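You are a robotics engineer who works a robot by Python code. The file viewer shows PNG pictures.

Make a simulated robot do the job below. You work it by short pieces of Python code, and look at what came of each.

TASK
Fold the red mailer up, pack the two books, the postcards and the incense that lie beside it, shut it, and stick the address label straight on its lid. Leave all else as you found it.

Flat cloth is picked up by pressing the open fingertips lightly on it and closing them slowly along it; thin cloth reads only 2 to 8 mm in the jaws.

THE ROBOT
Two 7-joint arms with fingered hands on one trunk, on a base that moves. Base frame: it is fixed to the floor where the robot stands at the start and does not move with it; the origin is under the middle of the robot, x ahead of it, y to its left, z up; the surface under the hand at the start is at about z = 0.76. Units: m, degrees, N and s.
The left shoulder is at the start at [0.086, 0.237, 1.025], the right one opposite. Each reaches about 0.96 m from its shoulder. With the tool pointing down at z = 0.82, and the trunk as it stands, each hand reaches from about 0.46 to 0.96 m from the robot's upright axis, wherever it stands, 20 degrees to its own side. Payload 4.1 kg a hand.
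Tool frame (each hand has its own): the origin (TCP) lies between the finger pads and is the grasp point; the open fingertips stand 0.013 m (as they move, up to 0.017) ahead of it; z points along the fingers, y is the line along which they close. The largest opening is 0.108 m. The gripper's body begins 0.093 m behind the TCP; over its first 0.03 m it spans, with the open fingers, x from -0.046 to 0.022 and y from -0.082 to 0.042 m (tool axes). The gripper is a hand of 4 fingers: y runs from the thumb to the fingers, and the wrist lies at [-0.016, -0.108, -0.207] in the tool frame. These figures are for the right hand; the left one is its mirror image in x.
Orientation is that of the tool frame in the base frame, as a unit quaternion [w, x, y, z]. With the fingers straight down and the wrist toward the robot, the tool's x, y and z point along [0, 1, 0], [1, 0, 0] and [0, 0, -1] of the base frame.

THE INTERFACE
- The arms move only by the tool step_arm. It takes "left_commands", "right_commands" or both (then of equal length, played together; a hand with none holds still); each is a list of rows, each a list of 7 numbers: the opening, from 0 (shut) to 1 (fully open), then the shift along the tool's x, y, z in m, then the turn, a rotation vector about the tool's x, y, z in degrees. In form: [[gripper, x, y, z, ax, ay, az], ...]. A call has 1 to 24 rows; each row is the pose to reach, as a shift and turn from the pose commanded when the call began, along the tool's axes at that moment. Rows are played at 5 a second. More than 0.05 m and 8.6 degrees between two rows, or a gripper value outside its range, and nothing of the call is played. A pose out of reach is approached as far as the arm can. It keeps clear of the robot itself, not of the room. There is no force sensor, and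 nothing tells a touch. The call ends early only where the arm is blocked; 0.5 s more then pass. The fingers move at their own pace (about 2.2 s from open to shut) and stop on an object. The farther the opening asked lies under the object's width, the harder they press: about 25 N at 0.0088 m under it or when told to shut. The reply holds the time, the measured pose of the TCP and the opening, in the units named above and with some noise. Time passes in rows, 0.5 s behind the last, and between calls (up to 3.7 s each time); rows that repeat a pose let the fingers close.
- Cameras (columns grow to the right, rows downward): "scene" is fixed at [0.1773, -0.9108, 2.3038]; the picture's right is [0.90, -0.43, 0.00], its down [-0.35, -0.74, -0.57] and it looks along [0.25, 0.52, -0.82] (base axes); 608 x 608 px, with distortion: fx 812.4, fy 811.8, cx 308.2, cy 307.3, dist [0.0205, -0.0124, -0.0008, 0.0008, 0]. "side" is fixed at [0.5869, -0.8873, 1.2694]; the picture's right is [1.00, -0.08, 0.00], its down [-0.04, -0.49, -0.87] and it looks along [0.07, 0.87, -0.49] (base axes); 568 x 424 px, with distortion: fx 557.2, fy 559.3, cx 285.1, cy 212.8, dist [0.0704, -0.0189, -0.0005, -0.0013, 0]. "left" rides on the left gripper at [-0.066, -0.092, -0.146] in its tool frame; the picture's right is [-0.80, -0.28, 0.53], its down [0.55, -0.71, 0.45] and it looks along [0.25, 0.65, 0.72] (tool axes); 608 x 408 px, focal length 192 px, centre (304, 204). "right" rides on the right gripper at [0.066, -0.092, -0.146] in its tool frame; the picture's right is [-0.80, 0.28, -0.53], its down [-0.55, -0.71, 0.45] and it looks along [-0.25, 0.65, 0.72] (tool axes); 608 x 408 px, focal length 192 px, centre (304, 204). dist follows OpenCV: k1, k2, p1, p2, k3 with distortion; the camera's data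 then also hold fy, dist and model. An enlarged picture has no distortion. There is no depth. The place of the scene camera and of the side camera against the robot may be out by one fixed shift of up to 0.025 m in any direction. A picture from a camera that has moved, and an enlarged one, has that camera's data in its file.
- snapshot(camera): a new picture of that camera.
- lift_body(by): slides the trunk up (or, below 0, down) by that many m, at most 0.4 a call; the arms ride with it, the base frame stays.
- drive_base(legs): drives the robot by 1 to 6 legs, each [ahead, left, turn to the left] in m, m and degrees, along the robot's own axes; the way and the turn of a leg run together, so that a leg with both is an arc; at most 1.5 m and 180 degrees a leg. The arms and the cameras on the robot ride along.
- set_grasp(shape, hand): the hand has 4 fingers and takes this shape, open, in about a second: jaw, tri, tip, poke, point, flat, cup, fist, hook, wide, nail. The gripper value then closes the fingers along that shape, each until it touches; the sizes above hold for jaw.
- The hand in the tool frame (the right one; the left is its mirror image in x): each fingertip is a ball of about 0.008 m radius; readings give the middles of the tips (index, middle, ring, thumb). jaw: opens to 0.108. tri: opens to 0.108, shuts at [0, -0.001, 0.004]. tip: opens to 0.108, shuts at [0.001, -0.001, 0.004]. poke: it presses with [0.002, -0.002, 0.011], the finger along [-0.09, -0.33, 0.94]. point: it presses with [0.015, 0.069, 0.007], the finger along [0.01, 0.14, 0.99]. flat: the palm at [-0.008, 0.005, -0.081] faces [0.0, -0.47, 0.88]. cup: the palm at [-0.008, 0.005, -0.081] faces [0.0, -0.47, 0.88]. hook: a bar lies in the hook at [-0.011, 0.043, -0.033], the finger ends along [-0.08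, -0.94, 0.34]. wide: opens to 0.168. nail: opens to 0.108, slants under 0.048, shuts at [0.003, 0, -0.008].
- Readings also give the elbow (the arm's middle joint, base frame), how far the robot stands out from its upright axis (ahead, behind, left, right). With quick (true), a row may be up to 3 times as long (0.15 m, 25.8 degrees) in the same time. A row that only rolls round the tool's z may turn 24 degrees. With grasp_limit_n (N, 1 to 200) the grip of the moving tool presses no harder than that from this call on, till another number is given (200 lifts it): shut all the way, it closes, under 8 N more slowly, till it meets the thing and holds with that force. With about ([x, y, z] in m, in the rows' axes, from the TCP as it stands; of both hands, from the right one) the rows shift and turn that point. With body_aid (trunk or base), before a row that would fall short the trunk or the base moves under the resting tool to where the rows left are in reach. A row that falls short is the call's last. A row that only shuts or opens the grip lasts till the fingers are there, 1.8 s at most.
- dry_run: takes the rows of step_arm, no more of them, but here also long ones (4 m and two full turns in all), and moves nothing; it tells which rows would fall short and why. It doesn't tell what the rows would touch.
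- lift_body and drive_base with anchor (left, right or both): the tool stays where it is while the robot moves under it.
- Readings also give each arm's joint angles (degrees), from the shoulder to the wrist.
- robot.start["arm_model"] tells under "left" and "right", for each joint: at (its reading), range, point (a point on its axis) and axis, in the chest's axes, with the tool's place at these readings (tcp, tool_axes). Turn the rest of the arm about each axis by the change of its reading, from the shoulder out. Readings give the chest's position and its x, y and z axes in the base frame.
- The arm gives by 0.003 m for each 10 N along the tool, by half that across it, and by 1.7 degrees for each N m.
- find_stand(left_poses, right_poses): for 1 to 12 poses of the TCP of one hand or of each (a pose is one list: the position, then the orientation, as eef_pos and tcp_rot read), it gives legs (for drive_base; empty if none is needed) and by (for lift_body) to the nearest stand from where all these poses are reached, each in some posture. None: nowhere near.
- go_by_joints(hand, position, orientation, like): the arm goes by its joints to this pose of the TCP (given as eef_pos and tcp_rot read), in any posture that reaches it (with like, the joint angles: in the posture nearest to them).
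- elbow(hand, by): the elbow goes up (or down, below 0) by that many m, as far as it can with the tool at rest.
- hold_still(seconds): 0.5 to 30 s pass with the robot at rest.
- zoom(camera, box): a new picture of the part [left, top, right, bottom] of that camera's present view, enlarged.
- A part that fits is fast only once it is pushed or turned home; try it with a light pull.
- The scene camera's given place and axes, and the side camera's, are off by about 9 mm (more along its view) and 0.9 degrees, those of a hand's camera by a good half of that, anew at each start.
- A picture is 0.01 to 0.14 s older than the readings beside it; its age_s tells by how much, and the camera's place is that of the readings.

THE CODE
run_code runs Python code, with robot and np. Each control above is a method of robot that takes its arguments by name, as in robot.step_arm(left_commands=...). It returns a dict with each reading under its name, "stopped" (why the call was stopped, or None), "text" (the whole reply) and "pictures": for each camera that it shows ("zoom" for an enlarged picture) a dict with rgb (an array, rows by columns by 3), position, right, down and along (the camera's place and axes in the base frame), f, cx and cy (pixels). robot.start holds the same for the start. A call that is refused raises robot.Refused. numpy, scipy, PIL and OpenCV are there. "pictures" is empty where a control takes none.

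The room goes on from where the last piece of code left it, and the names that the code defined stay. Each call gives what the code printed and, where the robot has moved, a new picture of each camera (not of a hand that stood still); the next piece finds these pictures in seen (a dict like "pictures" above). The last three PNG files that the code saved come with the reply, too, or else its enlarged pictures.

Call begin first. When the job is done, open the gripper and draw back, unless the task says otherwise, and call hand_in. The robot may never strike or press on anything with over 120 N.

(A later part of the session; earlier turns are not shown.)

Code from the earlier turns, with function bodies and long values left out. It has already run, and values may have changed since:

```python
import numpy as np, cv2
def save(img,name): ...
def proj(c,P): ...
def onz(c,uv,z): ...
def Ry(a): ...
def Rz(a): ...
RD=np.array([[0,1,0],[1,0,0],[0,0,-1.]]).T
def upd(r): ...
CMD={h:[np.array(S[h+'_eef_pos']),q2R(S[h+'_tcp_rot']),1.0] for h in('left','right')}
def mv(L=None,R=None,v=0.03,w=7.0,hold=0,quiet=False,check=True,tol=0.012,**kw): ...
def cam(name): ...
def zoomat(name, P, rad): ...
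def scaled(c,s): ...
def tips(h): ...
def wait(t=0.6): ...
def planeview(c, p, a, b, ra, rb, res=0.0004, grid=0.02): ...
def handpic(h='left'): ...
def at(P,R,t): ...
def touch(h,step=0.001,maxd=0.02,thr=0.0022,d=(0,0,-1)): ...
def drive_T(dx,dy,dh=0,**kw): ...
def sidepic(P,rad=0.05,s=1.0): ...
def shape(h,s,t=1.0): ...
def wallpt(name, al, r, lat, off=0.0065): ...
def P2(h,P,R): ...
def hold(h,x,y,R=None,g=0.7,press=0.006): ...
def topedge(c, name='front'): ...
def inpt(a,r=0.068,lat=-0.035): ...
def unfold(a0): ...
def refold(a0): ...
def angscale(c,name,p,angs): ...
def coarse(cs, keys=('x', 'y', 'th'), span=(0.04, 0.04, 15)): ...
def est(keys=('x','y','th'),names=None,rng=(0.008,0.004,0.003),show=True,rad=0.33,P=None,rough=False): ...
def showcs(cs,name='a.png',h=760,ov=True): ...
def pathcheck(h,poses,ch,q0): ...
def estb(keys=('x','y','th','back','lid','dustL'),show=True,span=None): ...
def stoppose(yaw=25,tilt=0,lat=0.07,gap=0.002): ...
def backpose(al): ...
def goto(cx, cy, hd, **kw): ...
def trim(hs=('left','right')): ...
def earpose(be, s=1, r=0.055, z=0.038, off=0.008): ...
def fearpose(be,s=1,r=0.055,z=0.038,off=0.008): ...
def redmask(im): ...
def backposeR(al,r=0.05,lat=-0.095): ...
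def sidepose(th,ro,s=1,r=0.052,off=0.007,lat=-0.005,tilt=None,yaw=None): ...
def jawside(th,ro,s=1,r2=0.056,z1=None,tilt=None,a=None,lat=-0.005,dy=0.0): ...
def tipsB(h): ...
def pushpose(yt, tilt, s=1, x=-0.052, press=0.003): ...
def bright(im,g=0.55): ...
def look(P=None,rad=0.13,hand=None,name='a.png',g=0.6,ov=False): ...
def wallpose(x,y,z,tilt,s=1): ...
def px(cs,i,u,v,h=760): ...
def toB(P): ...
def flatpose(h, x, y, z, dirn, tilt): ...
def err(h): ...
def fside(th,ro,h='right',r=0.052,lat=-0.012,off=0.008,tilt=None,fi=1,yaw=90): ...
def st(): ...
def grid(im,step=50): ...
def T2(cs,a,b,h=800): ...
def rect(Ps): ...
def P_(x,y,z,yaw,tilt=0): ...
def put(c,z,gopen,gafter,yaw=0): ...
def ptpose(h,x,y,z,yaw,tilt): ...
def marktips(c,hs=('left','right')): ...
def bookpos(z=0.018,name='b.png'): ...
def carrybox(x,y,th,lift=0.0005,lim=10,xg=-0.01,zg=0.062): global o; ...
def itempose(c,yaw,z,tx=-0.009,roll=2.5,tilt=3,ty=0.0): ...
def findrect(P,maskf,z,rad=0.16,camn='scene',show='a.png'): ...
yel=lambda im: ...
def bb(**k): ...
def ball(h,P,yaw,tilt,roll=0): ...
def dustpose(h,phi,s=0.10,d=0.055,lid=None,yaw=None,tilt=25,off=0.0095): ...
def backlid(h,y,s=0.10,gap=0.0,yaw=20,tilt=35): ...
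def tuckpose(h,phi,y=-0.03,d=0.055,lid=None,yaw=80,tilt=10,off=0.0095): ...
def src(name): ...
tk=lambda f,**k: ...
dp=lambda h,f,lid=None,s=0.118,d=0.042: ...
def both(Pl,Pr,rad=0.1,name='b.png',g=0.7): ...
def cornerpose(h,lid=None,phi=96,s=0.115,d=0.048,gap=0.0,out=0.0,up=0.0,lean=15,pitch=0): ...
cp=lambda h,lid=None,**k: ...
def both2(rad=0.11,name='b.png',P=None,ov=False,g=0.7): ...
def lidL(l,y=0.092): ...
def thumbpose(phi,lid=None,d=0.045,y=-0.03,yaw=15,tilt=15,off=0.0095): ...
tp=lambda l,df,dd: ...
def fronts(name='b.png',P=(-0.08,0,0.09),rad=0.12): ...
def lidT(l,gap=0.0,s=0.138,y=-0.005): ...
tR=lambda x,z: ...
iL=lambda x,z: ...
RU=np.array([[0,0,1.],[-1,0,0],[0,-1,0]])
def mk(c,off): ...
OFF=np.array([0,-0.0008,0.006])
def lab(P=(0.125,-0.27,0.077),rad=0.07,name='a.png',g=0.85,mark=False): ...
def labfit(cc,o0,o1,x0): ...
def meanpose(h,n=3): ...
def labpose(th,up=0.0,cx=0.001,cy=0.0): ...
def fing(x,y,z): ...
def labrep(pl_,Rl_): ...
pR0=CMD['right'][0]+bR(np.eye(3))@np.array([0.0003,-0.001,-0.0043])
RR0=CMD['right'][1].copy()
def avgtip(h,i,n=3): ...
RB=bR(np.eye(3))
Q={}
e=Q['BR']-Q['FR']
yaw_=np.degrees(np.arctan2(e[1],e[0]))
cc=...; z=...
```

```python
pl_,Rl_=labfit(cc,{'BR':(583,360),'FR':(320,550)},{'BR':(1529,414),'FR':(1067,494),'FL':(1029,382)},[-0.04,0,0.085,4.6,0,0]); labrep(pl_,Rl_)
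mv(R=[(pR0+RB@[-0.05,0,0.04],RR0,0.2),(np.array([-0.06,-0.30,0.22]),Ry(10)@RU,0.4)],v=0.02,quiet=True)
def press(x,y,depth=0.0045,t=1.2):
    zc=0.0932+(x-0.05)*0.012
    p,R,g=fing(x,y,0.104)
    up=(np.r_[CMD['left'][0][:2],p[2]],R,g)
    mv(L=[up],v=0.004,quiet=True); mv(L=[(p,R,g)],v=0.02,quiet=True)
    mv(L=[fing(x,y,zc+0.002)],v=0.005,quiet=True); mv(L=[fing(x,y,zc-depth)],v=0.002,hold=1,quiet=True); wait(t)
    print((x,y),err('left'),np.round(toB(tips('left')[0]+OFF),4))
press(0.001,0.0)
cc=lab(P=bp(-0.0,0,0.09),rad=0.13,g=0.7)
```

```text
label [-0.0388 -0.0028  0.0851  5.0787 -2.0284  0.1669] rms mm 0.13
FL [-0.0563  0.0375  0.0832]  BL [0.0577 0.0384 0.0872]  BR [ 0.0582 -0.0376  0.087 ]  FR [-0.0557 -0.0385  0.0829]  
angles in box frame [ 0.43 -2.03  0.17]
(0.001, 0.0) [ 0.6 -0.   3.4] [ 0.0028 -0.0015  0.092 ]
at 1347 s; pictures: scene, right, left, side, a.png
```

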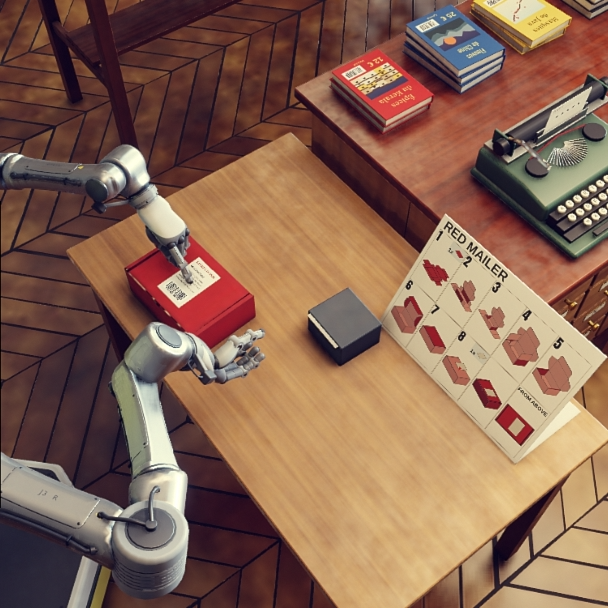

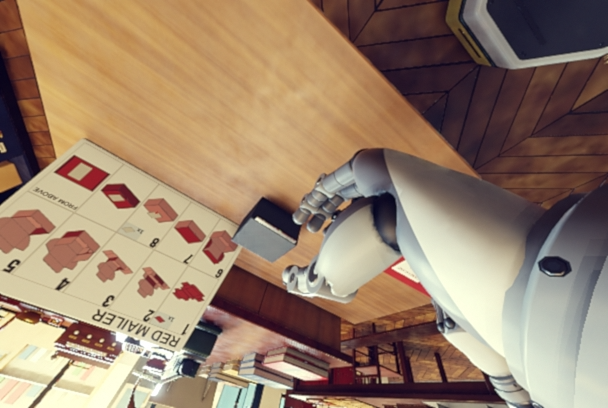

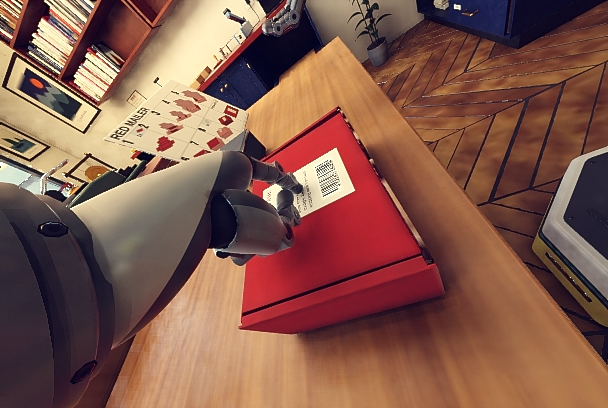

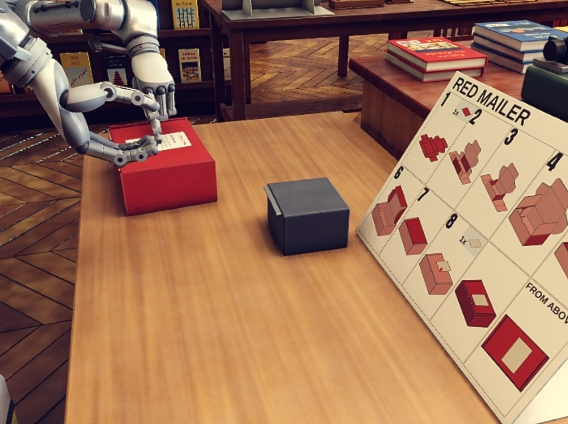

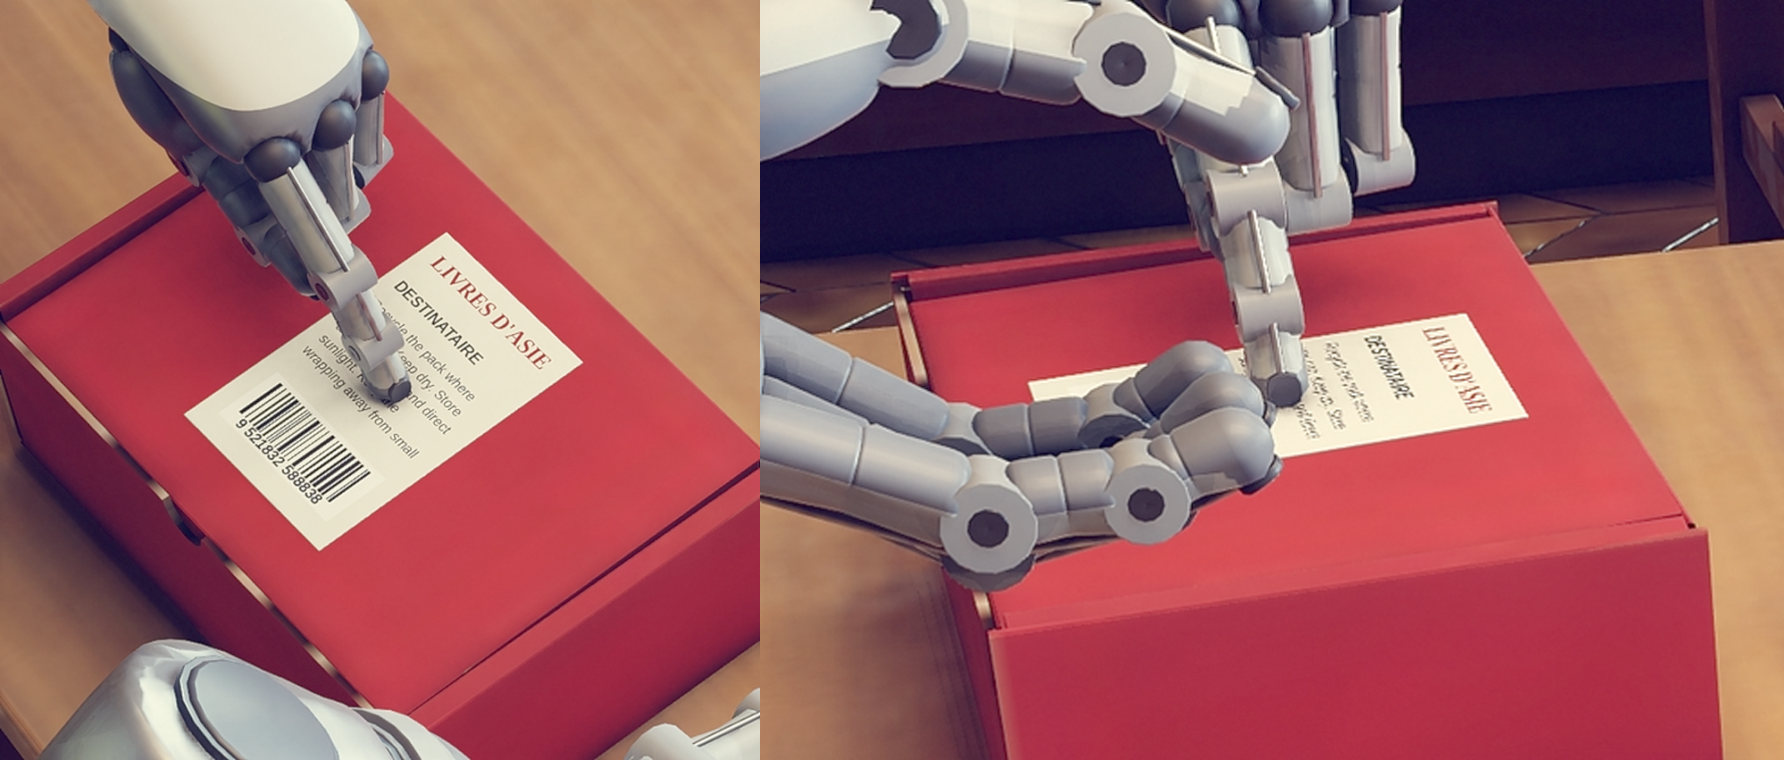

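```python
def press(x,y,depth=0.005,t=1.2):
    zc=0.0918+x*0.03
    p,R,g=fing(x,y,0.104)
    up=(np.r_[CMD['left'][0][:2],p[2]],R,g)
    mv(L=[up],v=0.004,quiet=True); mv(L=[(p,R,g)],v=0.02,quiet=True)
    mv(L=[fing(x,y,zc+0.002)],v=0.005,quiet=True); mv(L=[fing(x,y,zc-depth)],v=0.002,hold=1,quiet=True); wait(t)
    print((x,y),err('left'),np.round(toB(tips('left')[0]+OFF),4))
mv(R=[(np.array([-0.08,-0.42,0.24]),Ry(10)@RU,0.6)],v=0.025,quiet=True)
for x,y in ((-0.043,0.0),(-0.043,-0.025),(-0.043,0.026),(0.001,0.026),(0.001,-0.025),(0.044,-0.025),(0.044,0.026),(0.001,0.0)):
    press(x,y)
mv(L=[fing(0.001,0,0.105)],v=0.004,quiet=True)
mv(L=[fing(0.001,0.02,0.16),fing(0.0,0.2,0.22)],v=0.02,hold=2)
cc=lab(P=bp(-0.0,0,0.07),rad=0.16,g=0.7)
```

```text
(-0.043, 0.0) [-0.3 -2.1  3.3] [-0.0436 -0.0033  0.0897]
(-0.043, -0.025) [ 0.1 -1.3  1.6] [-0.0426 -0.0275  0.0887]
(-0.043, 0.026) [-0.9 -1.1  4.2] [-0.0445  0.0236  0.0907]
(0.001, 0.026) [ 0.  -0.3  3.5] [0.0007 0.0244 0.0915]
(0.001, -0.025) [-1.1 -2.   2.4] [-0.0005 -0.0282  0.0905]
(0.044, -0.025) [-0.5  0.2  3.4] [ 0.0439 -0.0256  0.0939]
(0.044, 0.026) [-0.2 -1.7  1.4] [0.0433 0.0229 0.0903]
(0.001, 0.0) [-0.2 -1.7  2.4] [ 0.0004 -0.0028  0.0904]
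  left p [-0.0566  0.2647  0.2088] err mm [-0.6 -0.7  0.6] rot err 0.3 w 0.0 q [51.4, 61.0, -31.2, 97.4, 103.7, -75.8, -37.6]
at 1398 s; pictures: scene, right, left, side, a.png
```

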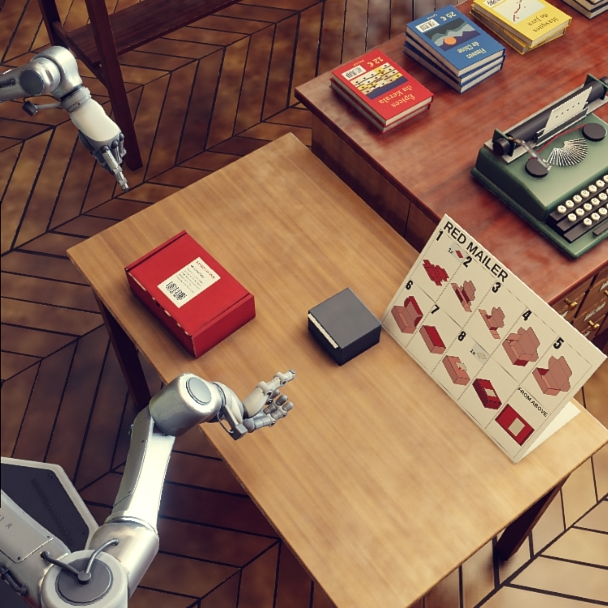

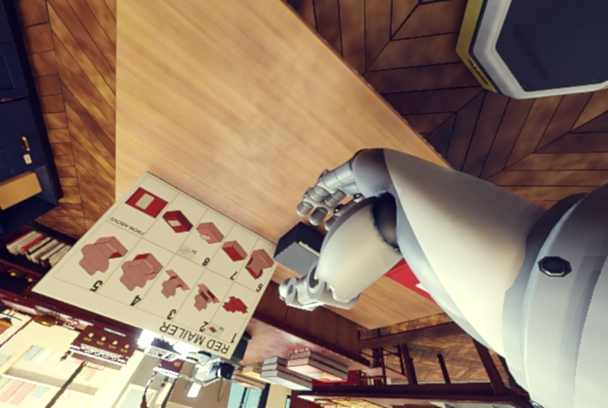

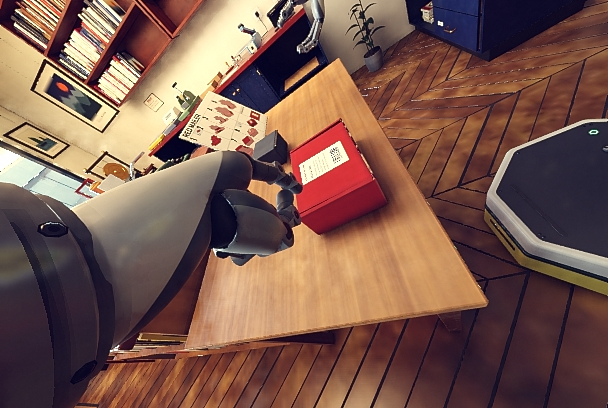

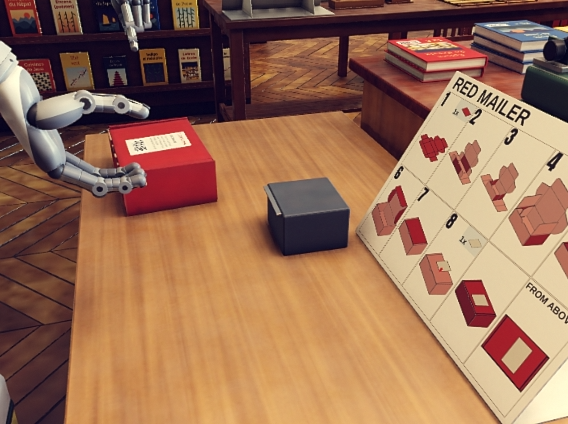

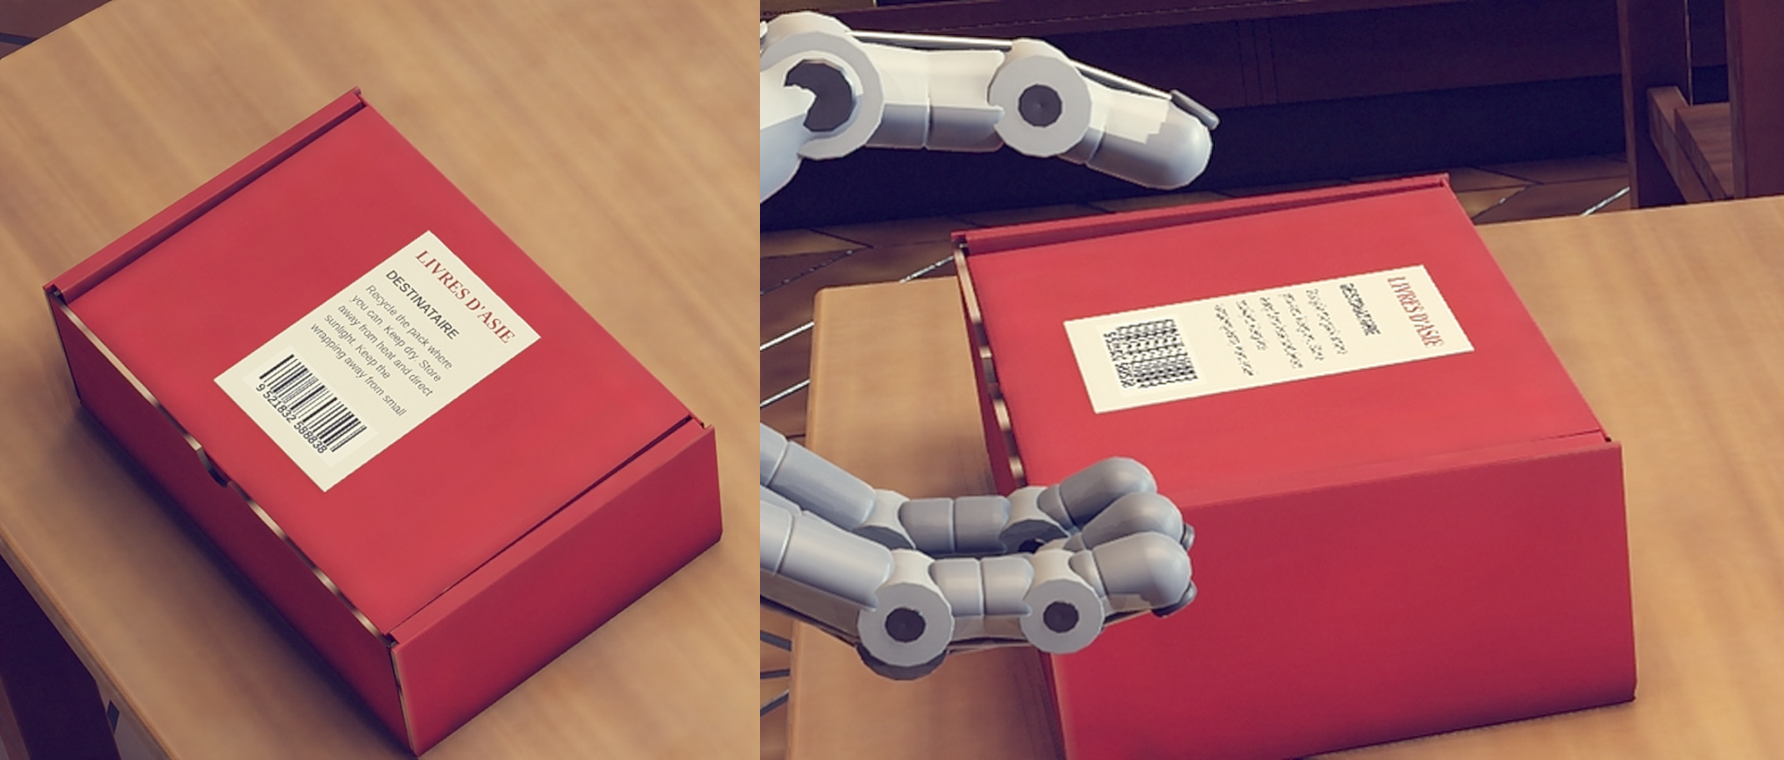

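```python
def labcorners(cc):
    out={}
    for i,c in enumerate(cc):
        im=c['rgb'].astype(np.float32); m=((im[...,1]>0.72*im[...,0])&(im[...,1]>120)).astype(np.uint8)
        poly=np.int32(proj(c,np.array([bp(x,y,0.085) for x,y in ((-.074,-.06),(.074,-.06),(.074,.06),(-.074,.06))])))
        mk_=np.zeros_like(m); cv2.fillPoly(mk_,[poly],1); m=cv2.morphologyEx(m*mk_,cv2.MORPH_CLOSE,np.ones((9,9),np.uint8))
        cn=max(cv2.findContours(m,cv2.RETR_EXTERNAL,cv2.CHAIN_APPROX_NONE)[0],key=cv2.contourArea)[:,0]
        Q=np.array([toB(onz(c,uv+0.5,0.085)) for uv in cn[::2]])[:,:2]
        (cx,cy),(w,h),a=cv2.minAreaRect(np.float32(Q*1000)); out[i]=np.round([cx,cy,max(w,h),min(w,h),(a+45)%90-45],2)
    return out[0]
print('before',labcorners([zoomat('scene',bp(0,0,0.085),0.12)]))
mv(L=[fing(0.001,0.02,0.15),fing(0.001,0.0,0.11)],v=0.02,quiet=True)
press(0.001,0.0,depth=0.009,t=3)
mv(L=[fing(0.001,0.0,0.0893)],v=0.002,hold=1,quiet=True); print(err('left'))
mv(L=[fing(0.001,0.008,0.0893)],v=0.001,hold=1,quiet=True); print(err('left'),np.round(toB(tips('left')[0]+OFF),4))
mv(L=[fing(0.001,0.008,0.105)],v=0.004,quiet=True)
mv(L=[fing(0.001,0.02,0.16),fing(0.0,0.2,0.22)],v=0.02,hold=2,quiet=True)
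print('after',labcorners([zoomat('scene',bp(0,0,0.085),0.12)]))
cc=lab(P=bp(-0.0,0,0.07),rad=0.16,g=0.7)
```

```text
before [  0.92  -0.44 116.3   76.1    1.41]
(0.001, 0.0) [ 0.  -1.9  6. ] [ 0.0014 -0.0037  0.0899]
[-0.1 -0.7  3.3]
[-0.4 -0.1  0.6] [0.0011 0.0062 0.0895]
after [  0.92  -0.45 116.32  76.1    1.42]
at 1416 s; pictures: scene, left, side, a.png
```

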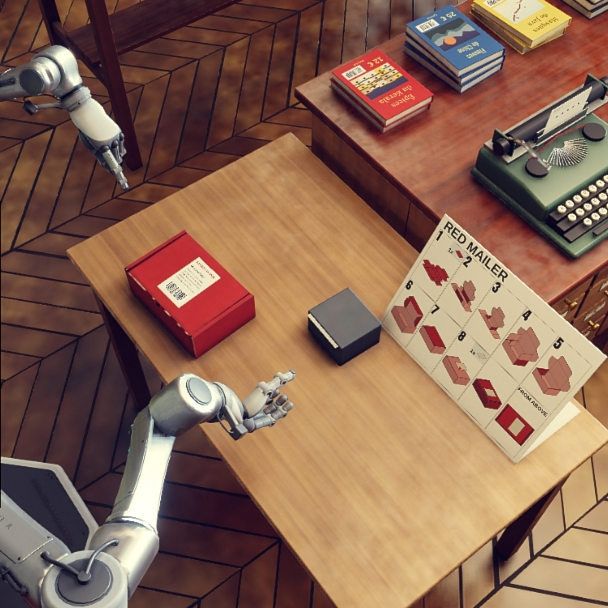

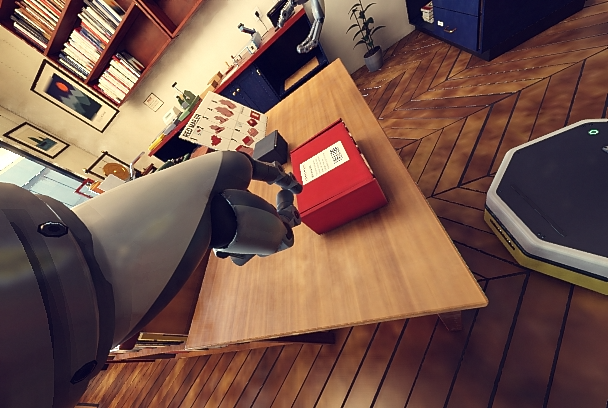

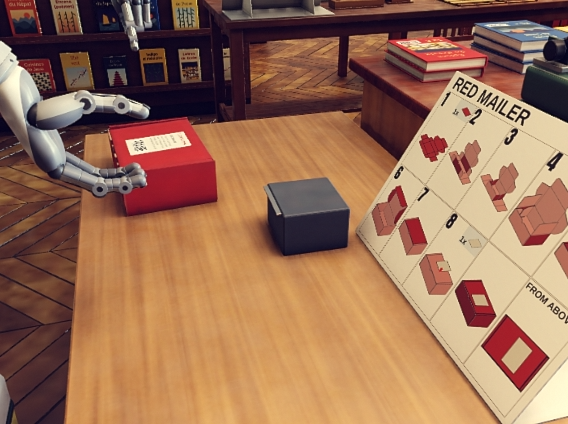

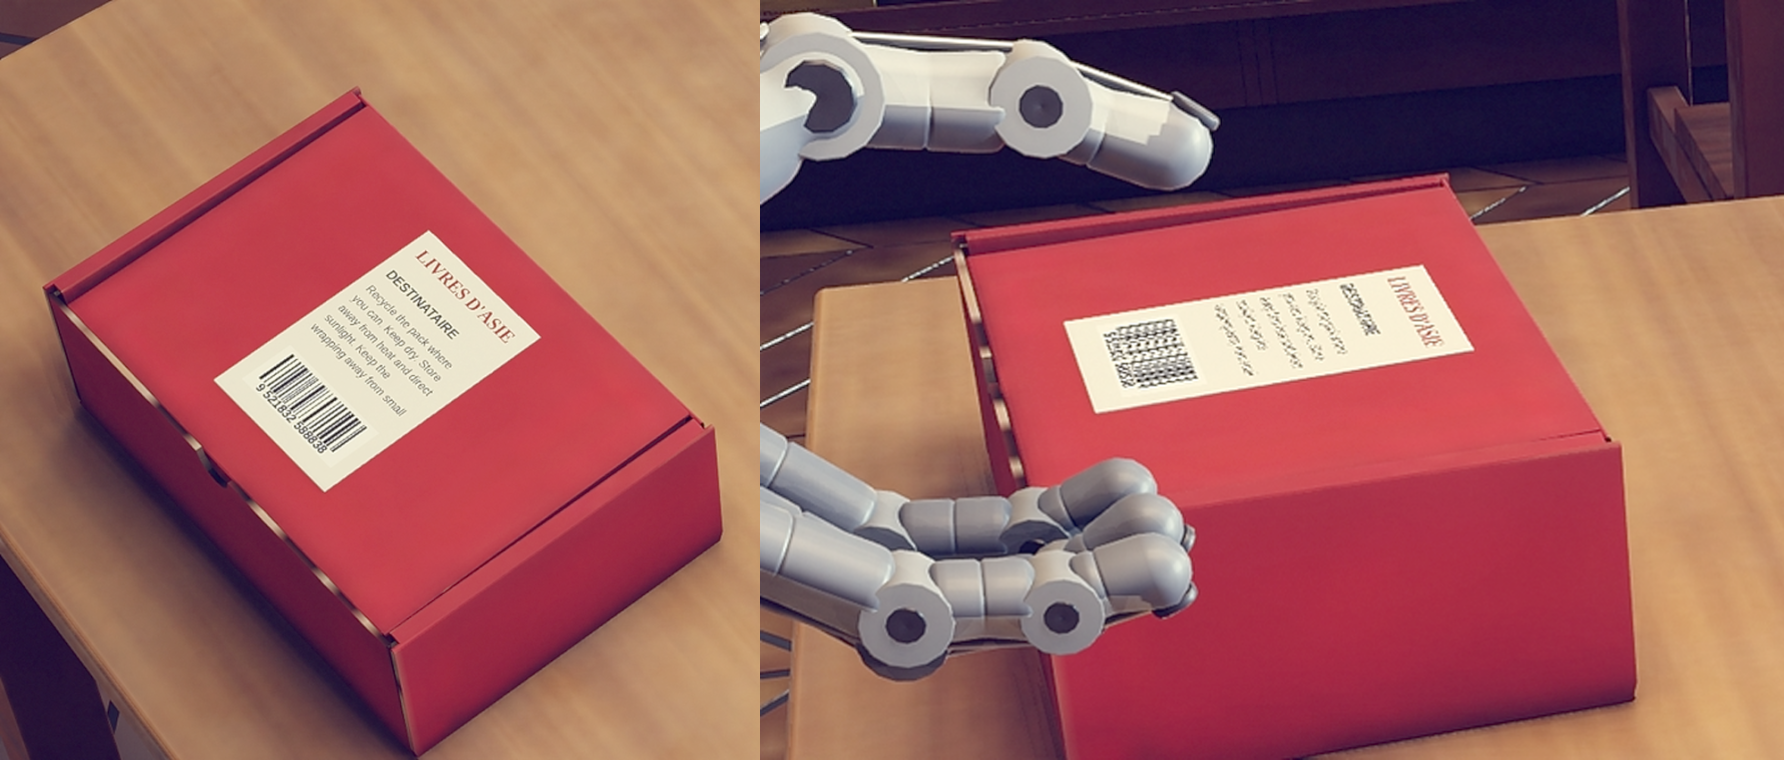

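```python
shape('left','jaw',0)
mv(L=[(np.array([-0.12,0.36,0.30]),Rz(-60)@Ry(-10)@RD,1.0)],R=[(np.array([-0.09,-0.46,0.30]),Ry(10)@RU,1.0)],v=0.025,hold=3,grasp_limit_n=200)
r=upd(robot.drive_base(legs=[[-0.2,0,0]])); print(r['stopped'])
wait(20)
cc=lab(P=bp(-0.0,0,0.07),rad=0.16,g=0.7)
print('label',labcorners([zoomat('scene',bp(0,0,0.085),0.12)]))
a=robot.start['pictures']['scene']['rgb']; b=robot.snapshot(camera='scene')['pictures']['scene']['rgb']
save(cv2.resize(np.hstack([a,b]),None,fx=1.45,fy=1.45),'b.png')
a=robot.start['pictures']['side']['rgb']; b=robot.snapshot(camera='side')['pictures']['side']['rgb']
save(cv2.resize(np.hstack([a,b]),None,fx=1.5,fy=1.5),'c.png')
```

```text
left jaw None 0.1007 [[-0.0085, 0.061, 0.0037], [0.01, 0.0585, 0.0037], [0.0285, 0.0503, 0.0019], [0.0068, -0.0568, 0.0029]]
  left p [-0.1199  0.3593  0.3003] err mm [ 0.1 -0.7  0.3] rot err 0.3 w 0.1038 q [38.8, 83.0, -17.2, 109.8, 113.7, -65.6, -26.0]
  right p [-0.0894 -0.4598  0.3005] err mm [0.6 0.2 0.5] rot err 0.4 w 0.1036 q [58.4, 104.2, -68.3, 132.6, 53.1, -44.7, -114.0]
None
label [  0.92  -0.45 116.32  76.09   1.43]
at 1442 s; pictures: scene, right, left, side, a.png, b.png, c.png
```

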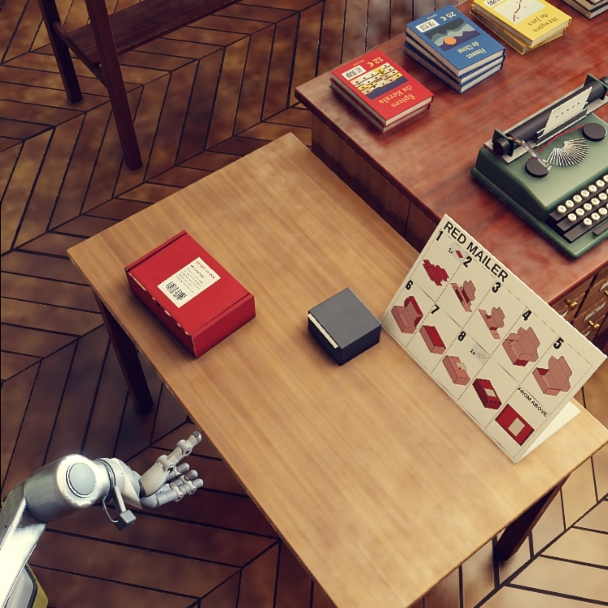

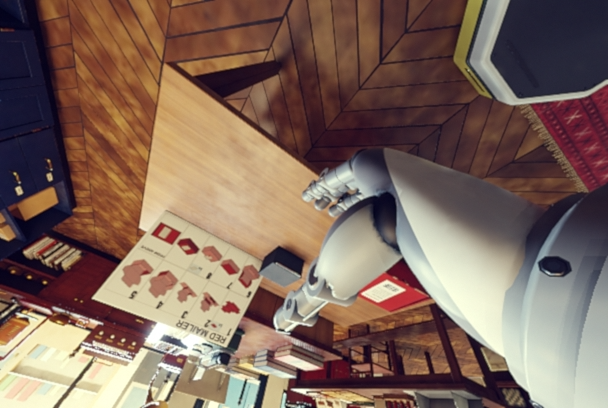

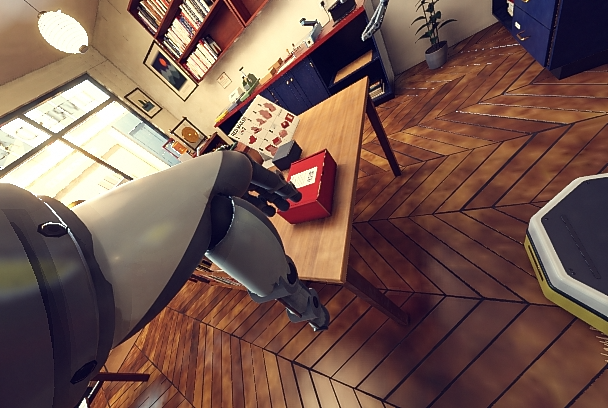

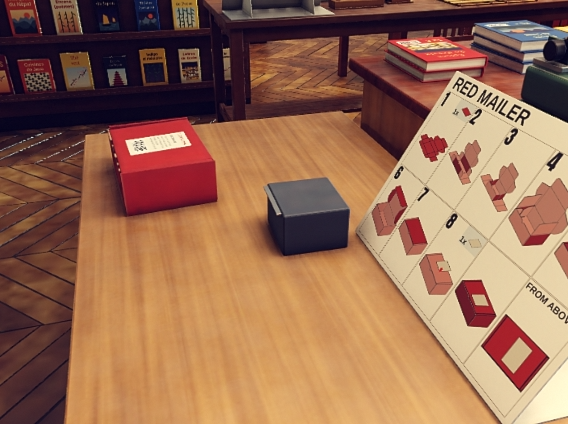

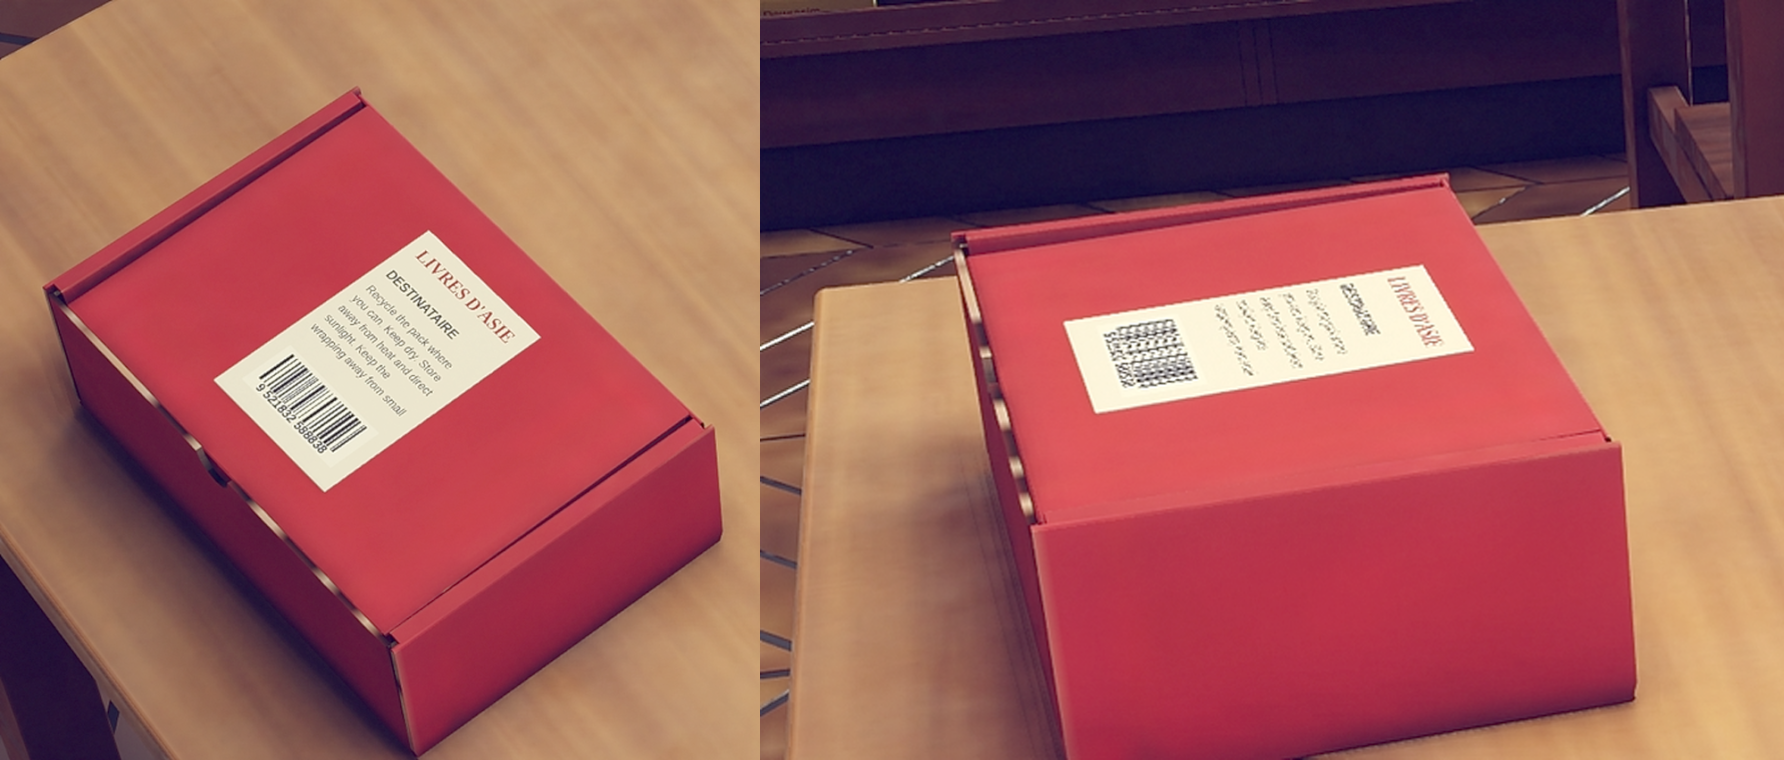

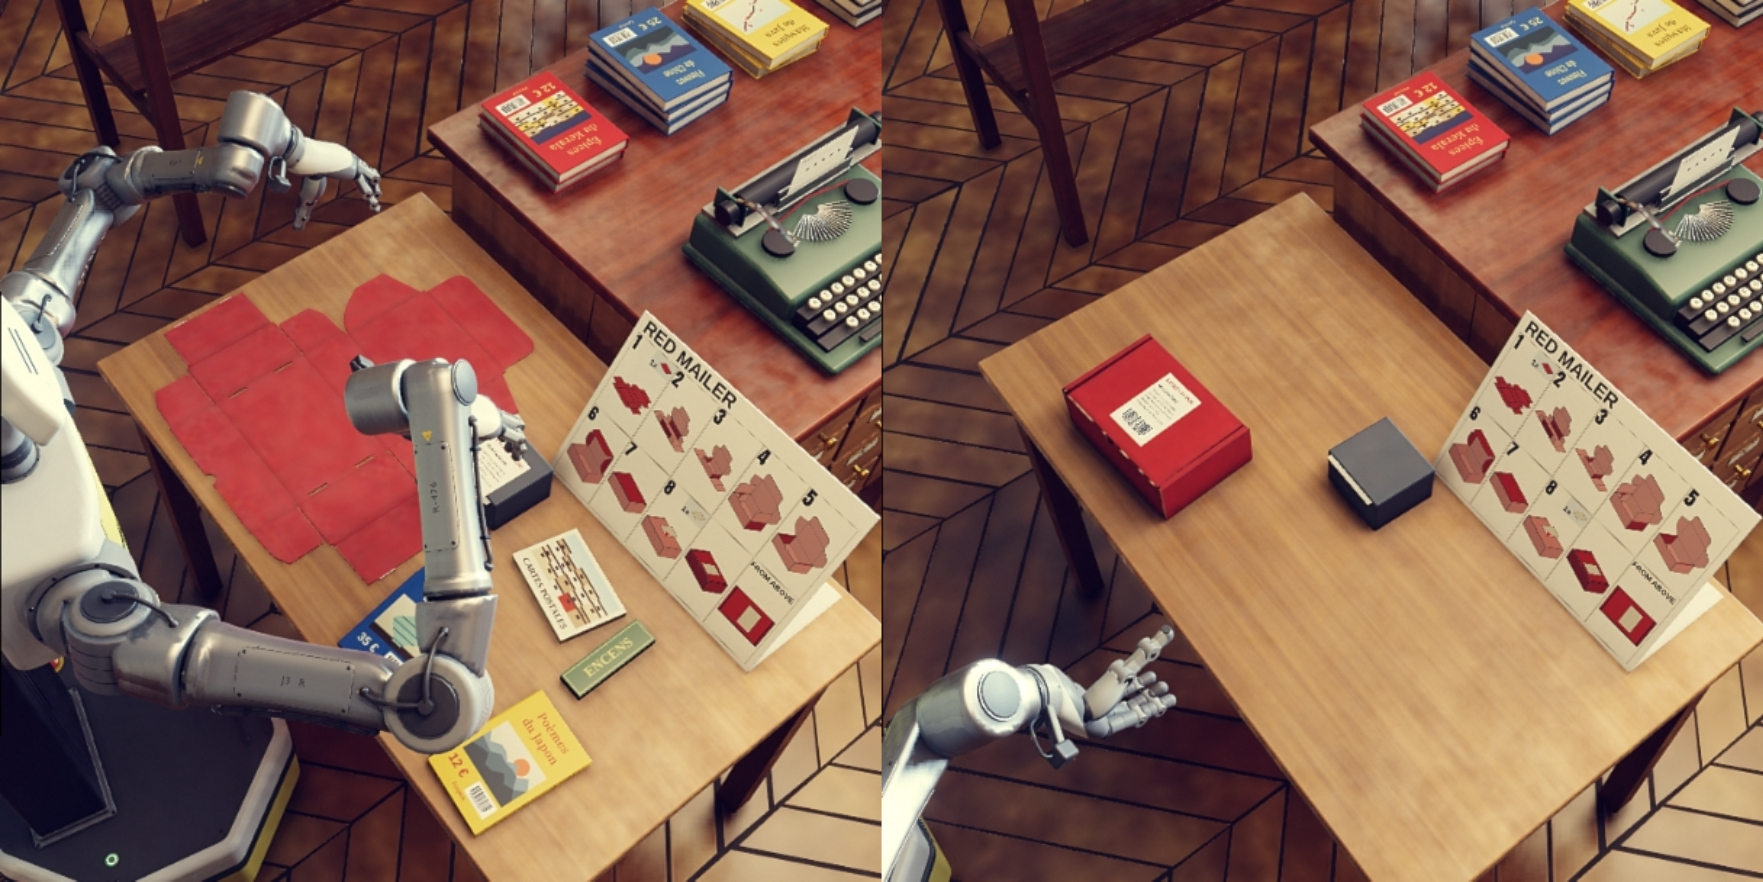

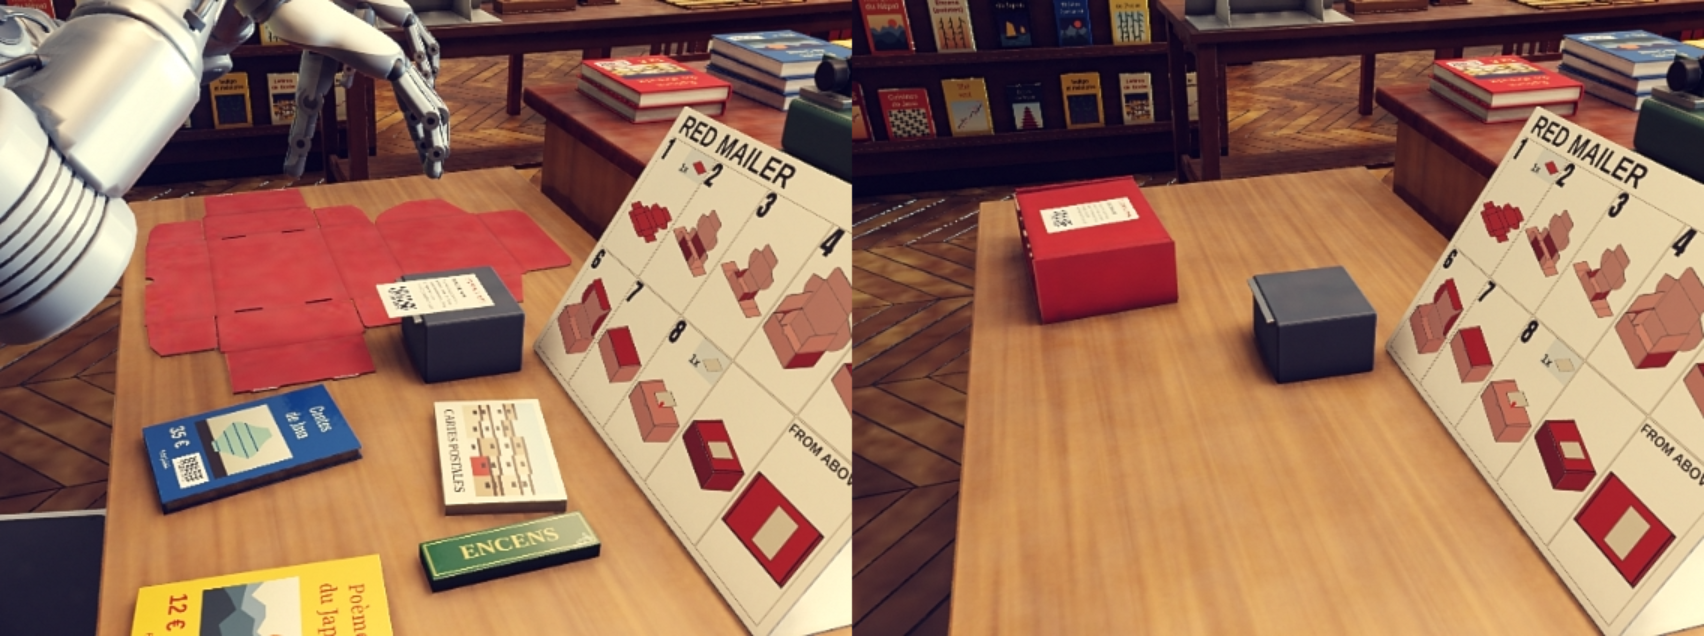

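Request:
hand_in()

```text
Handed in.
```

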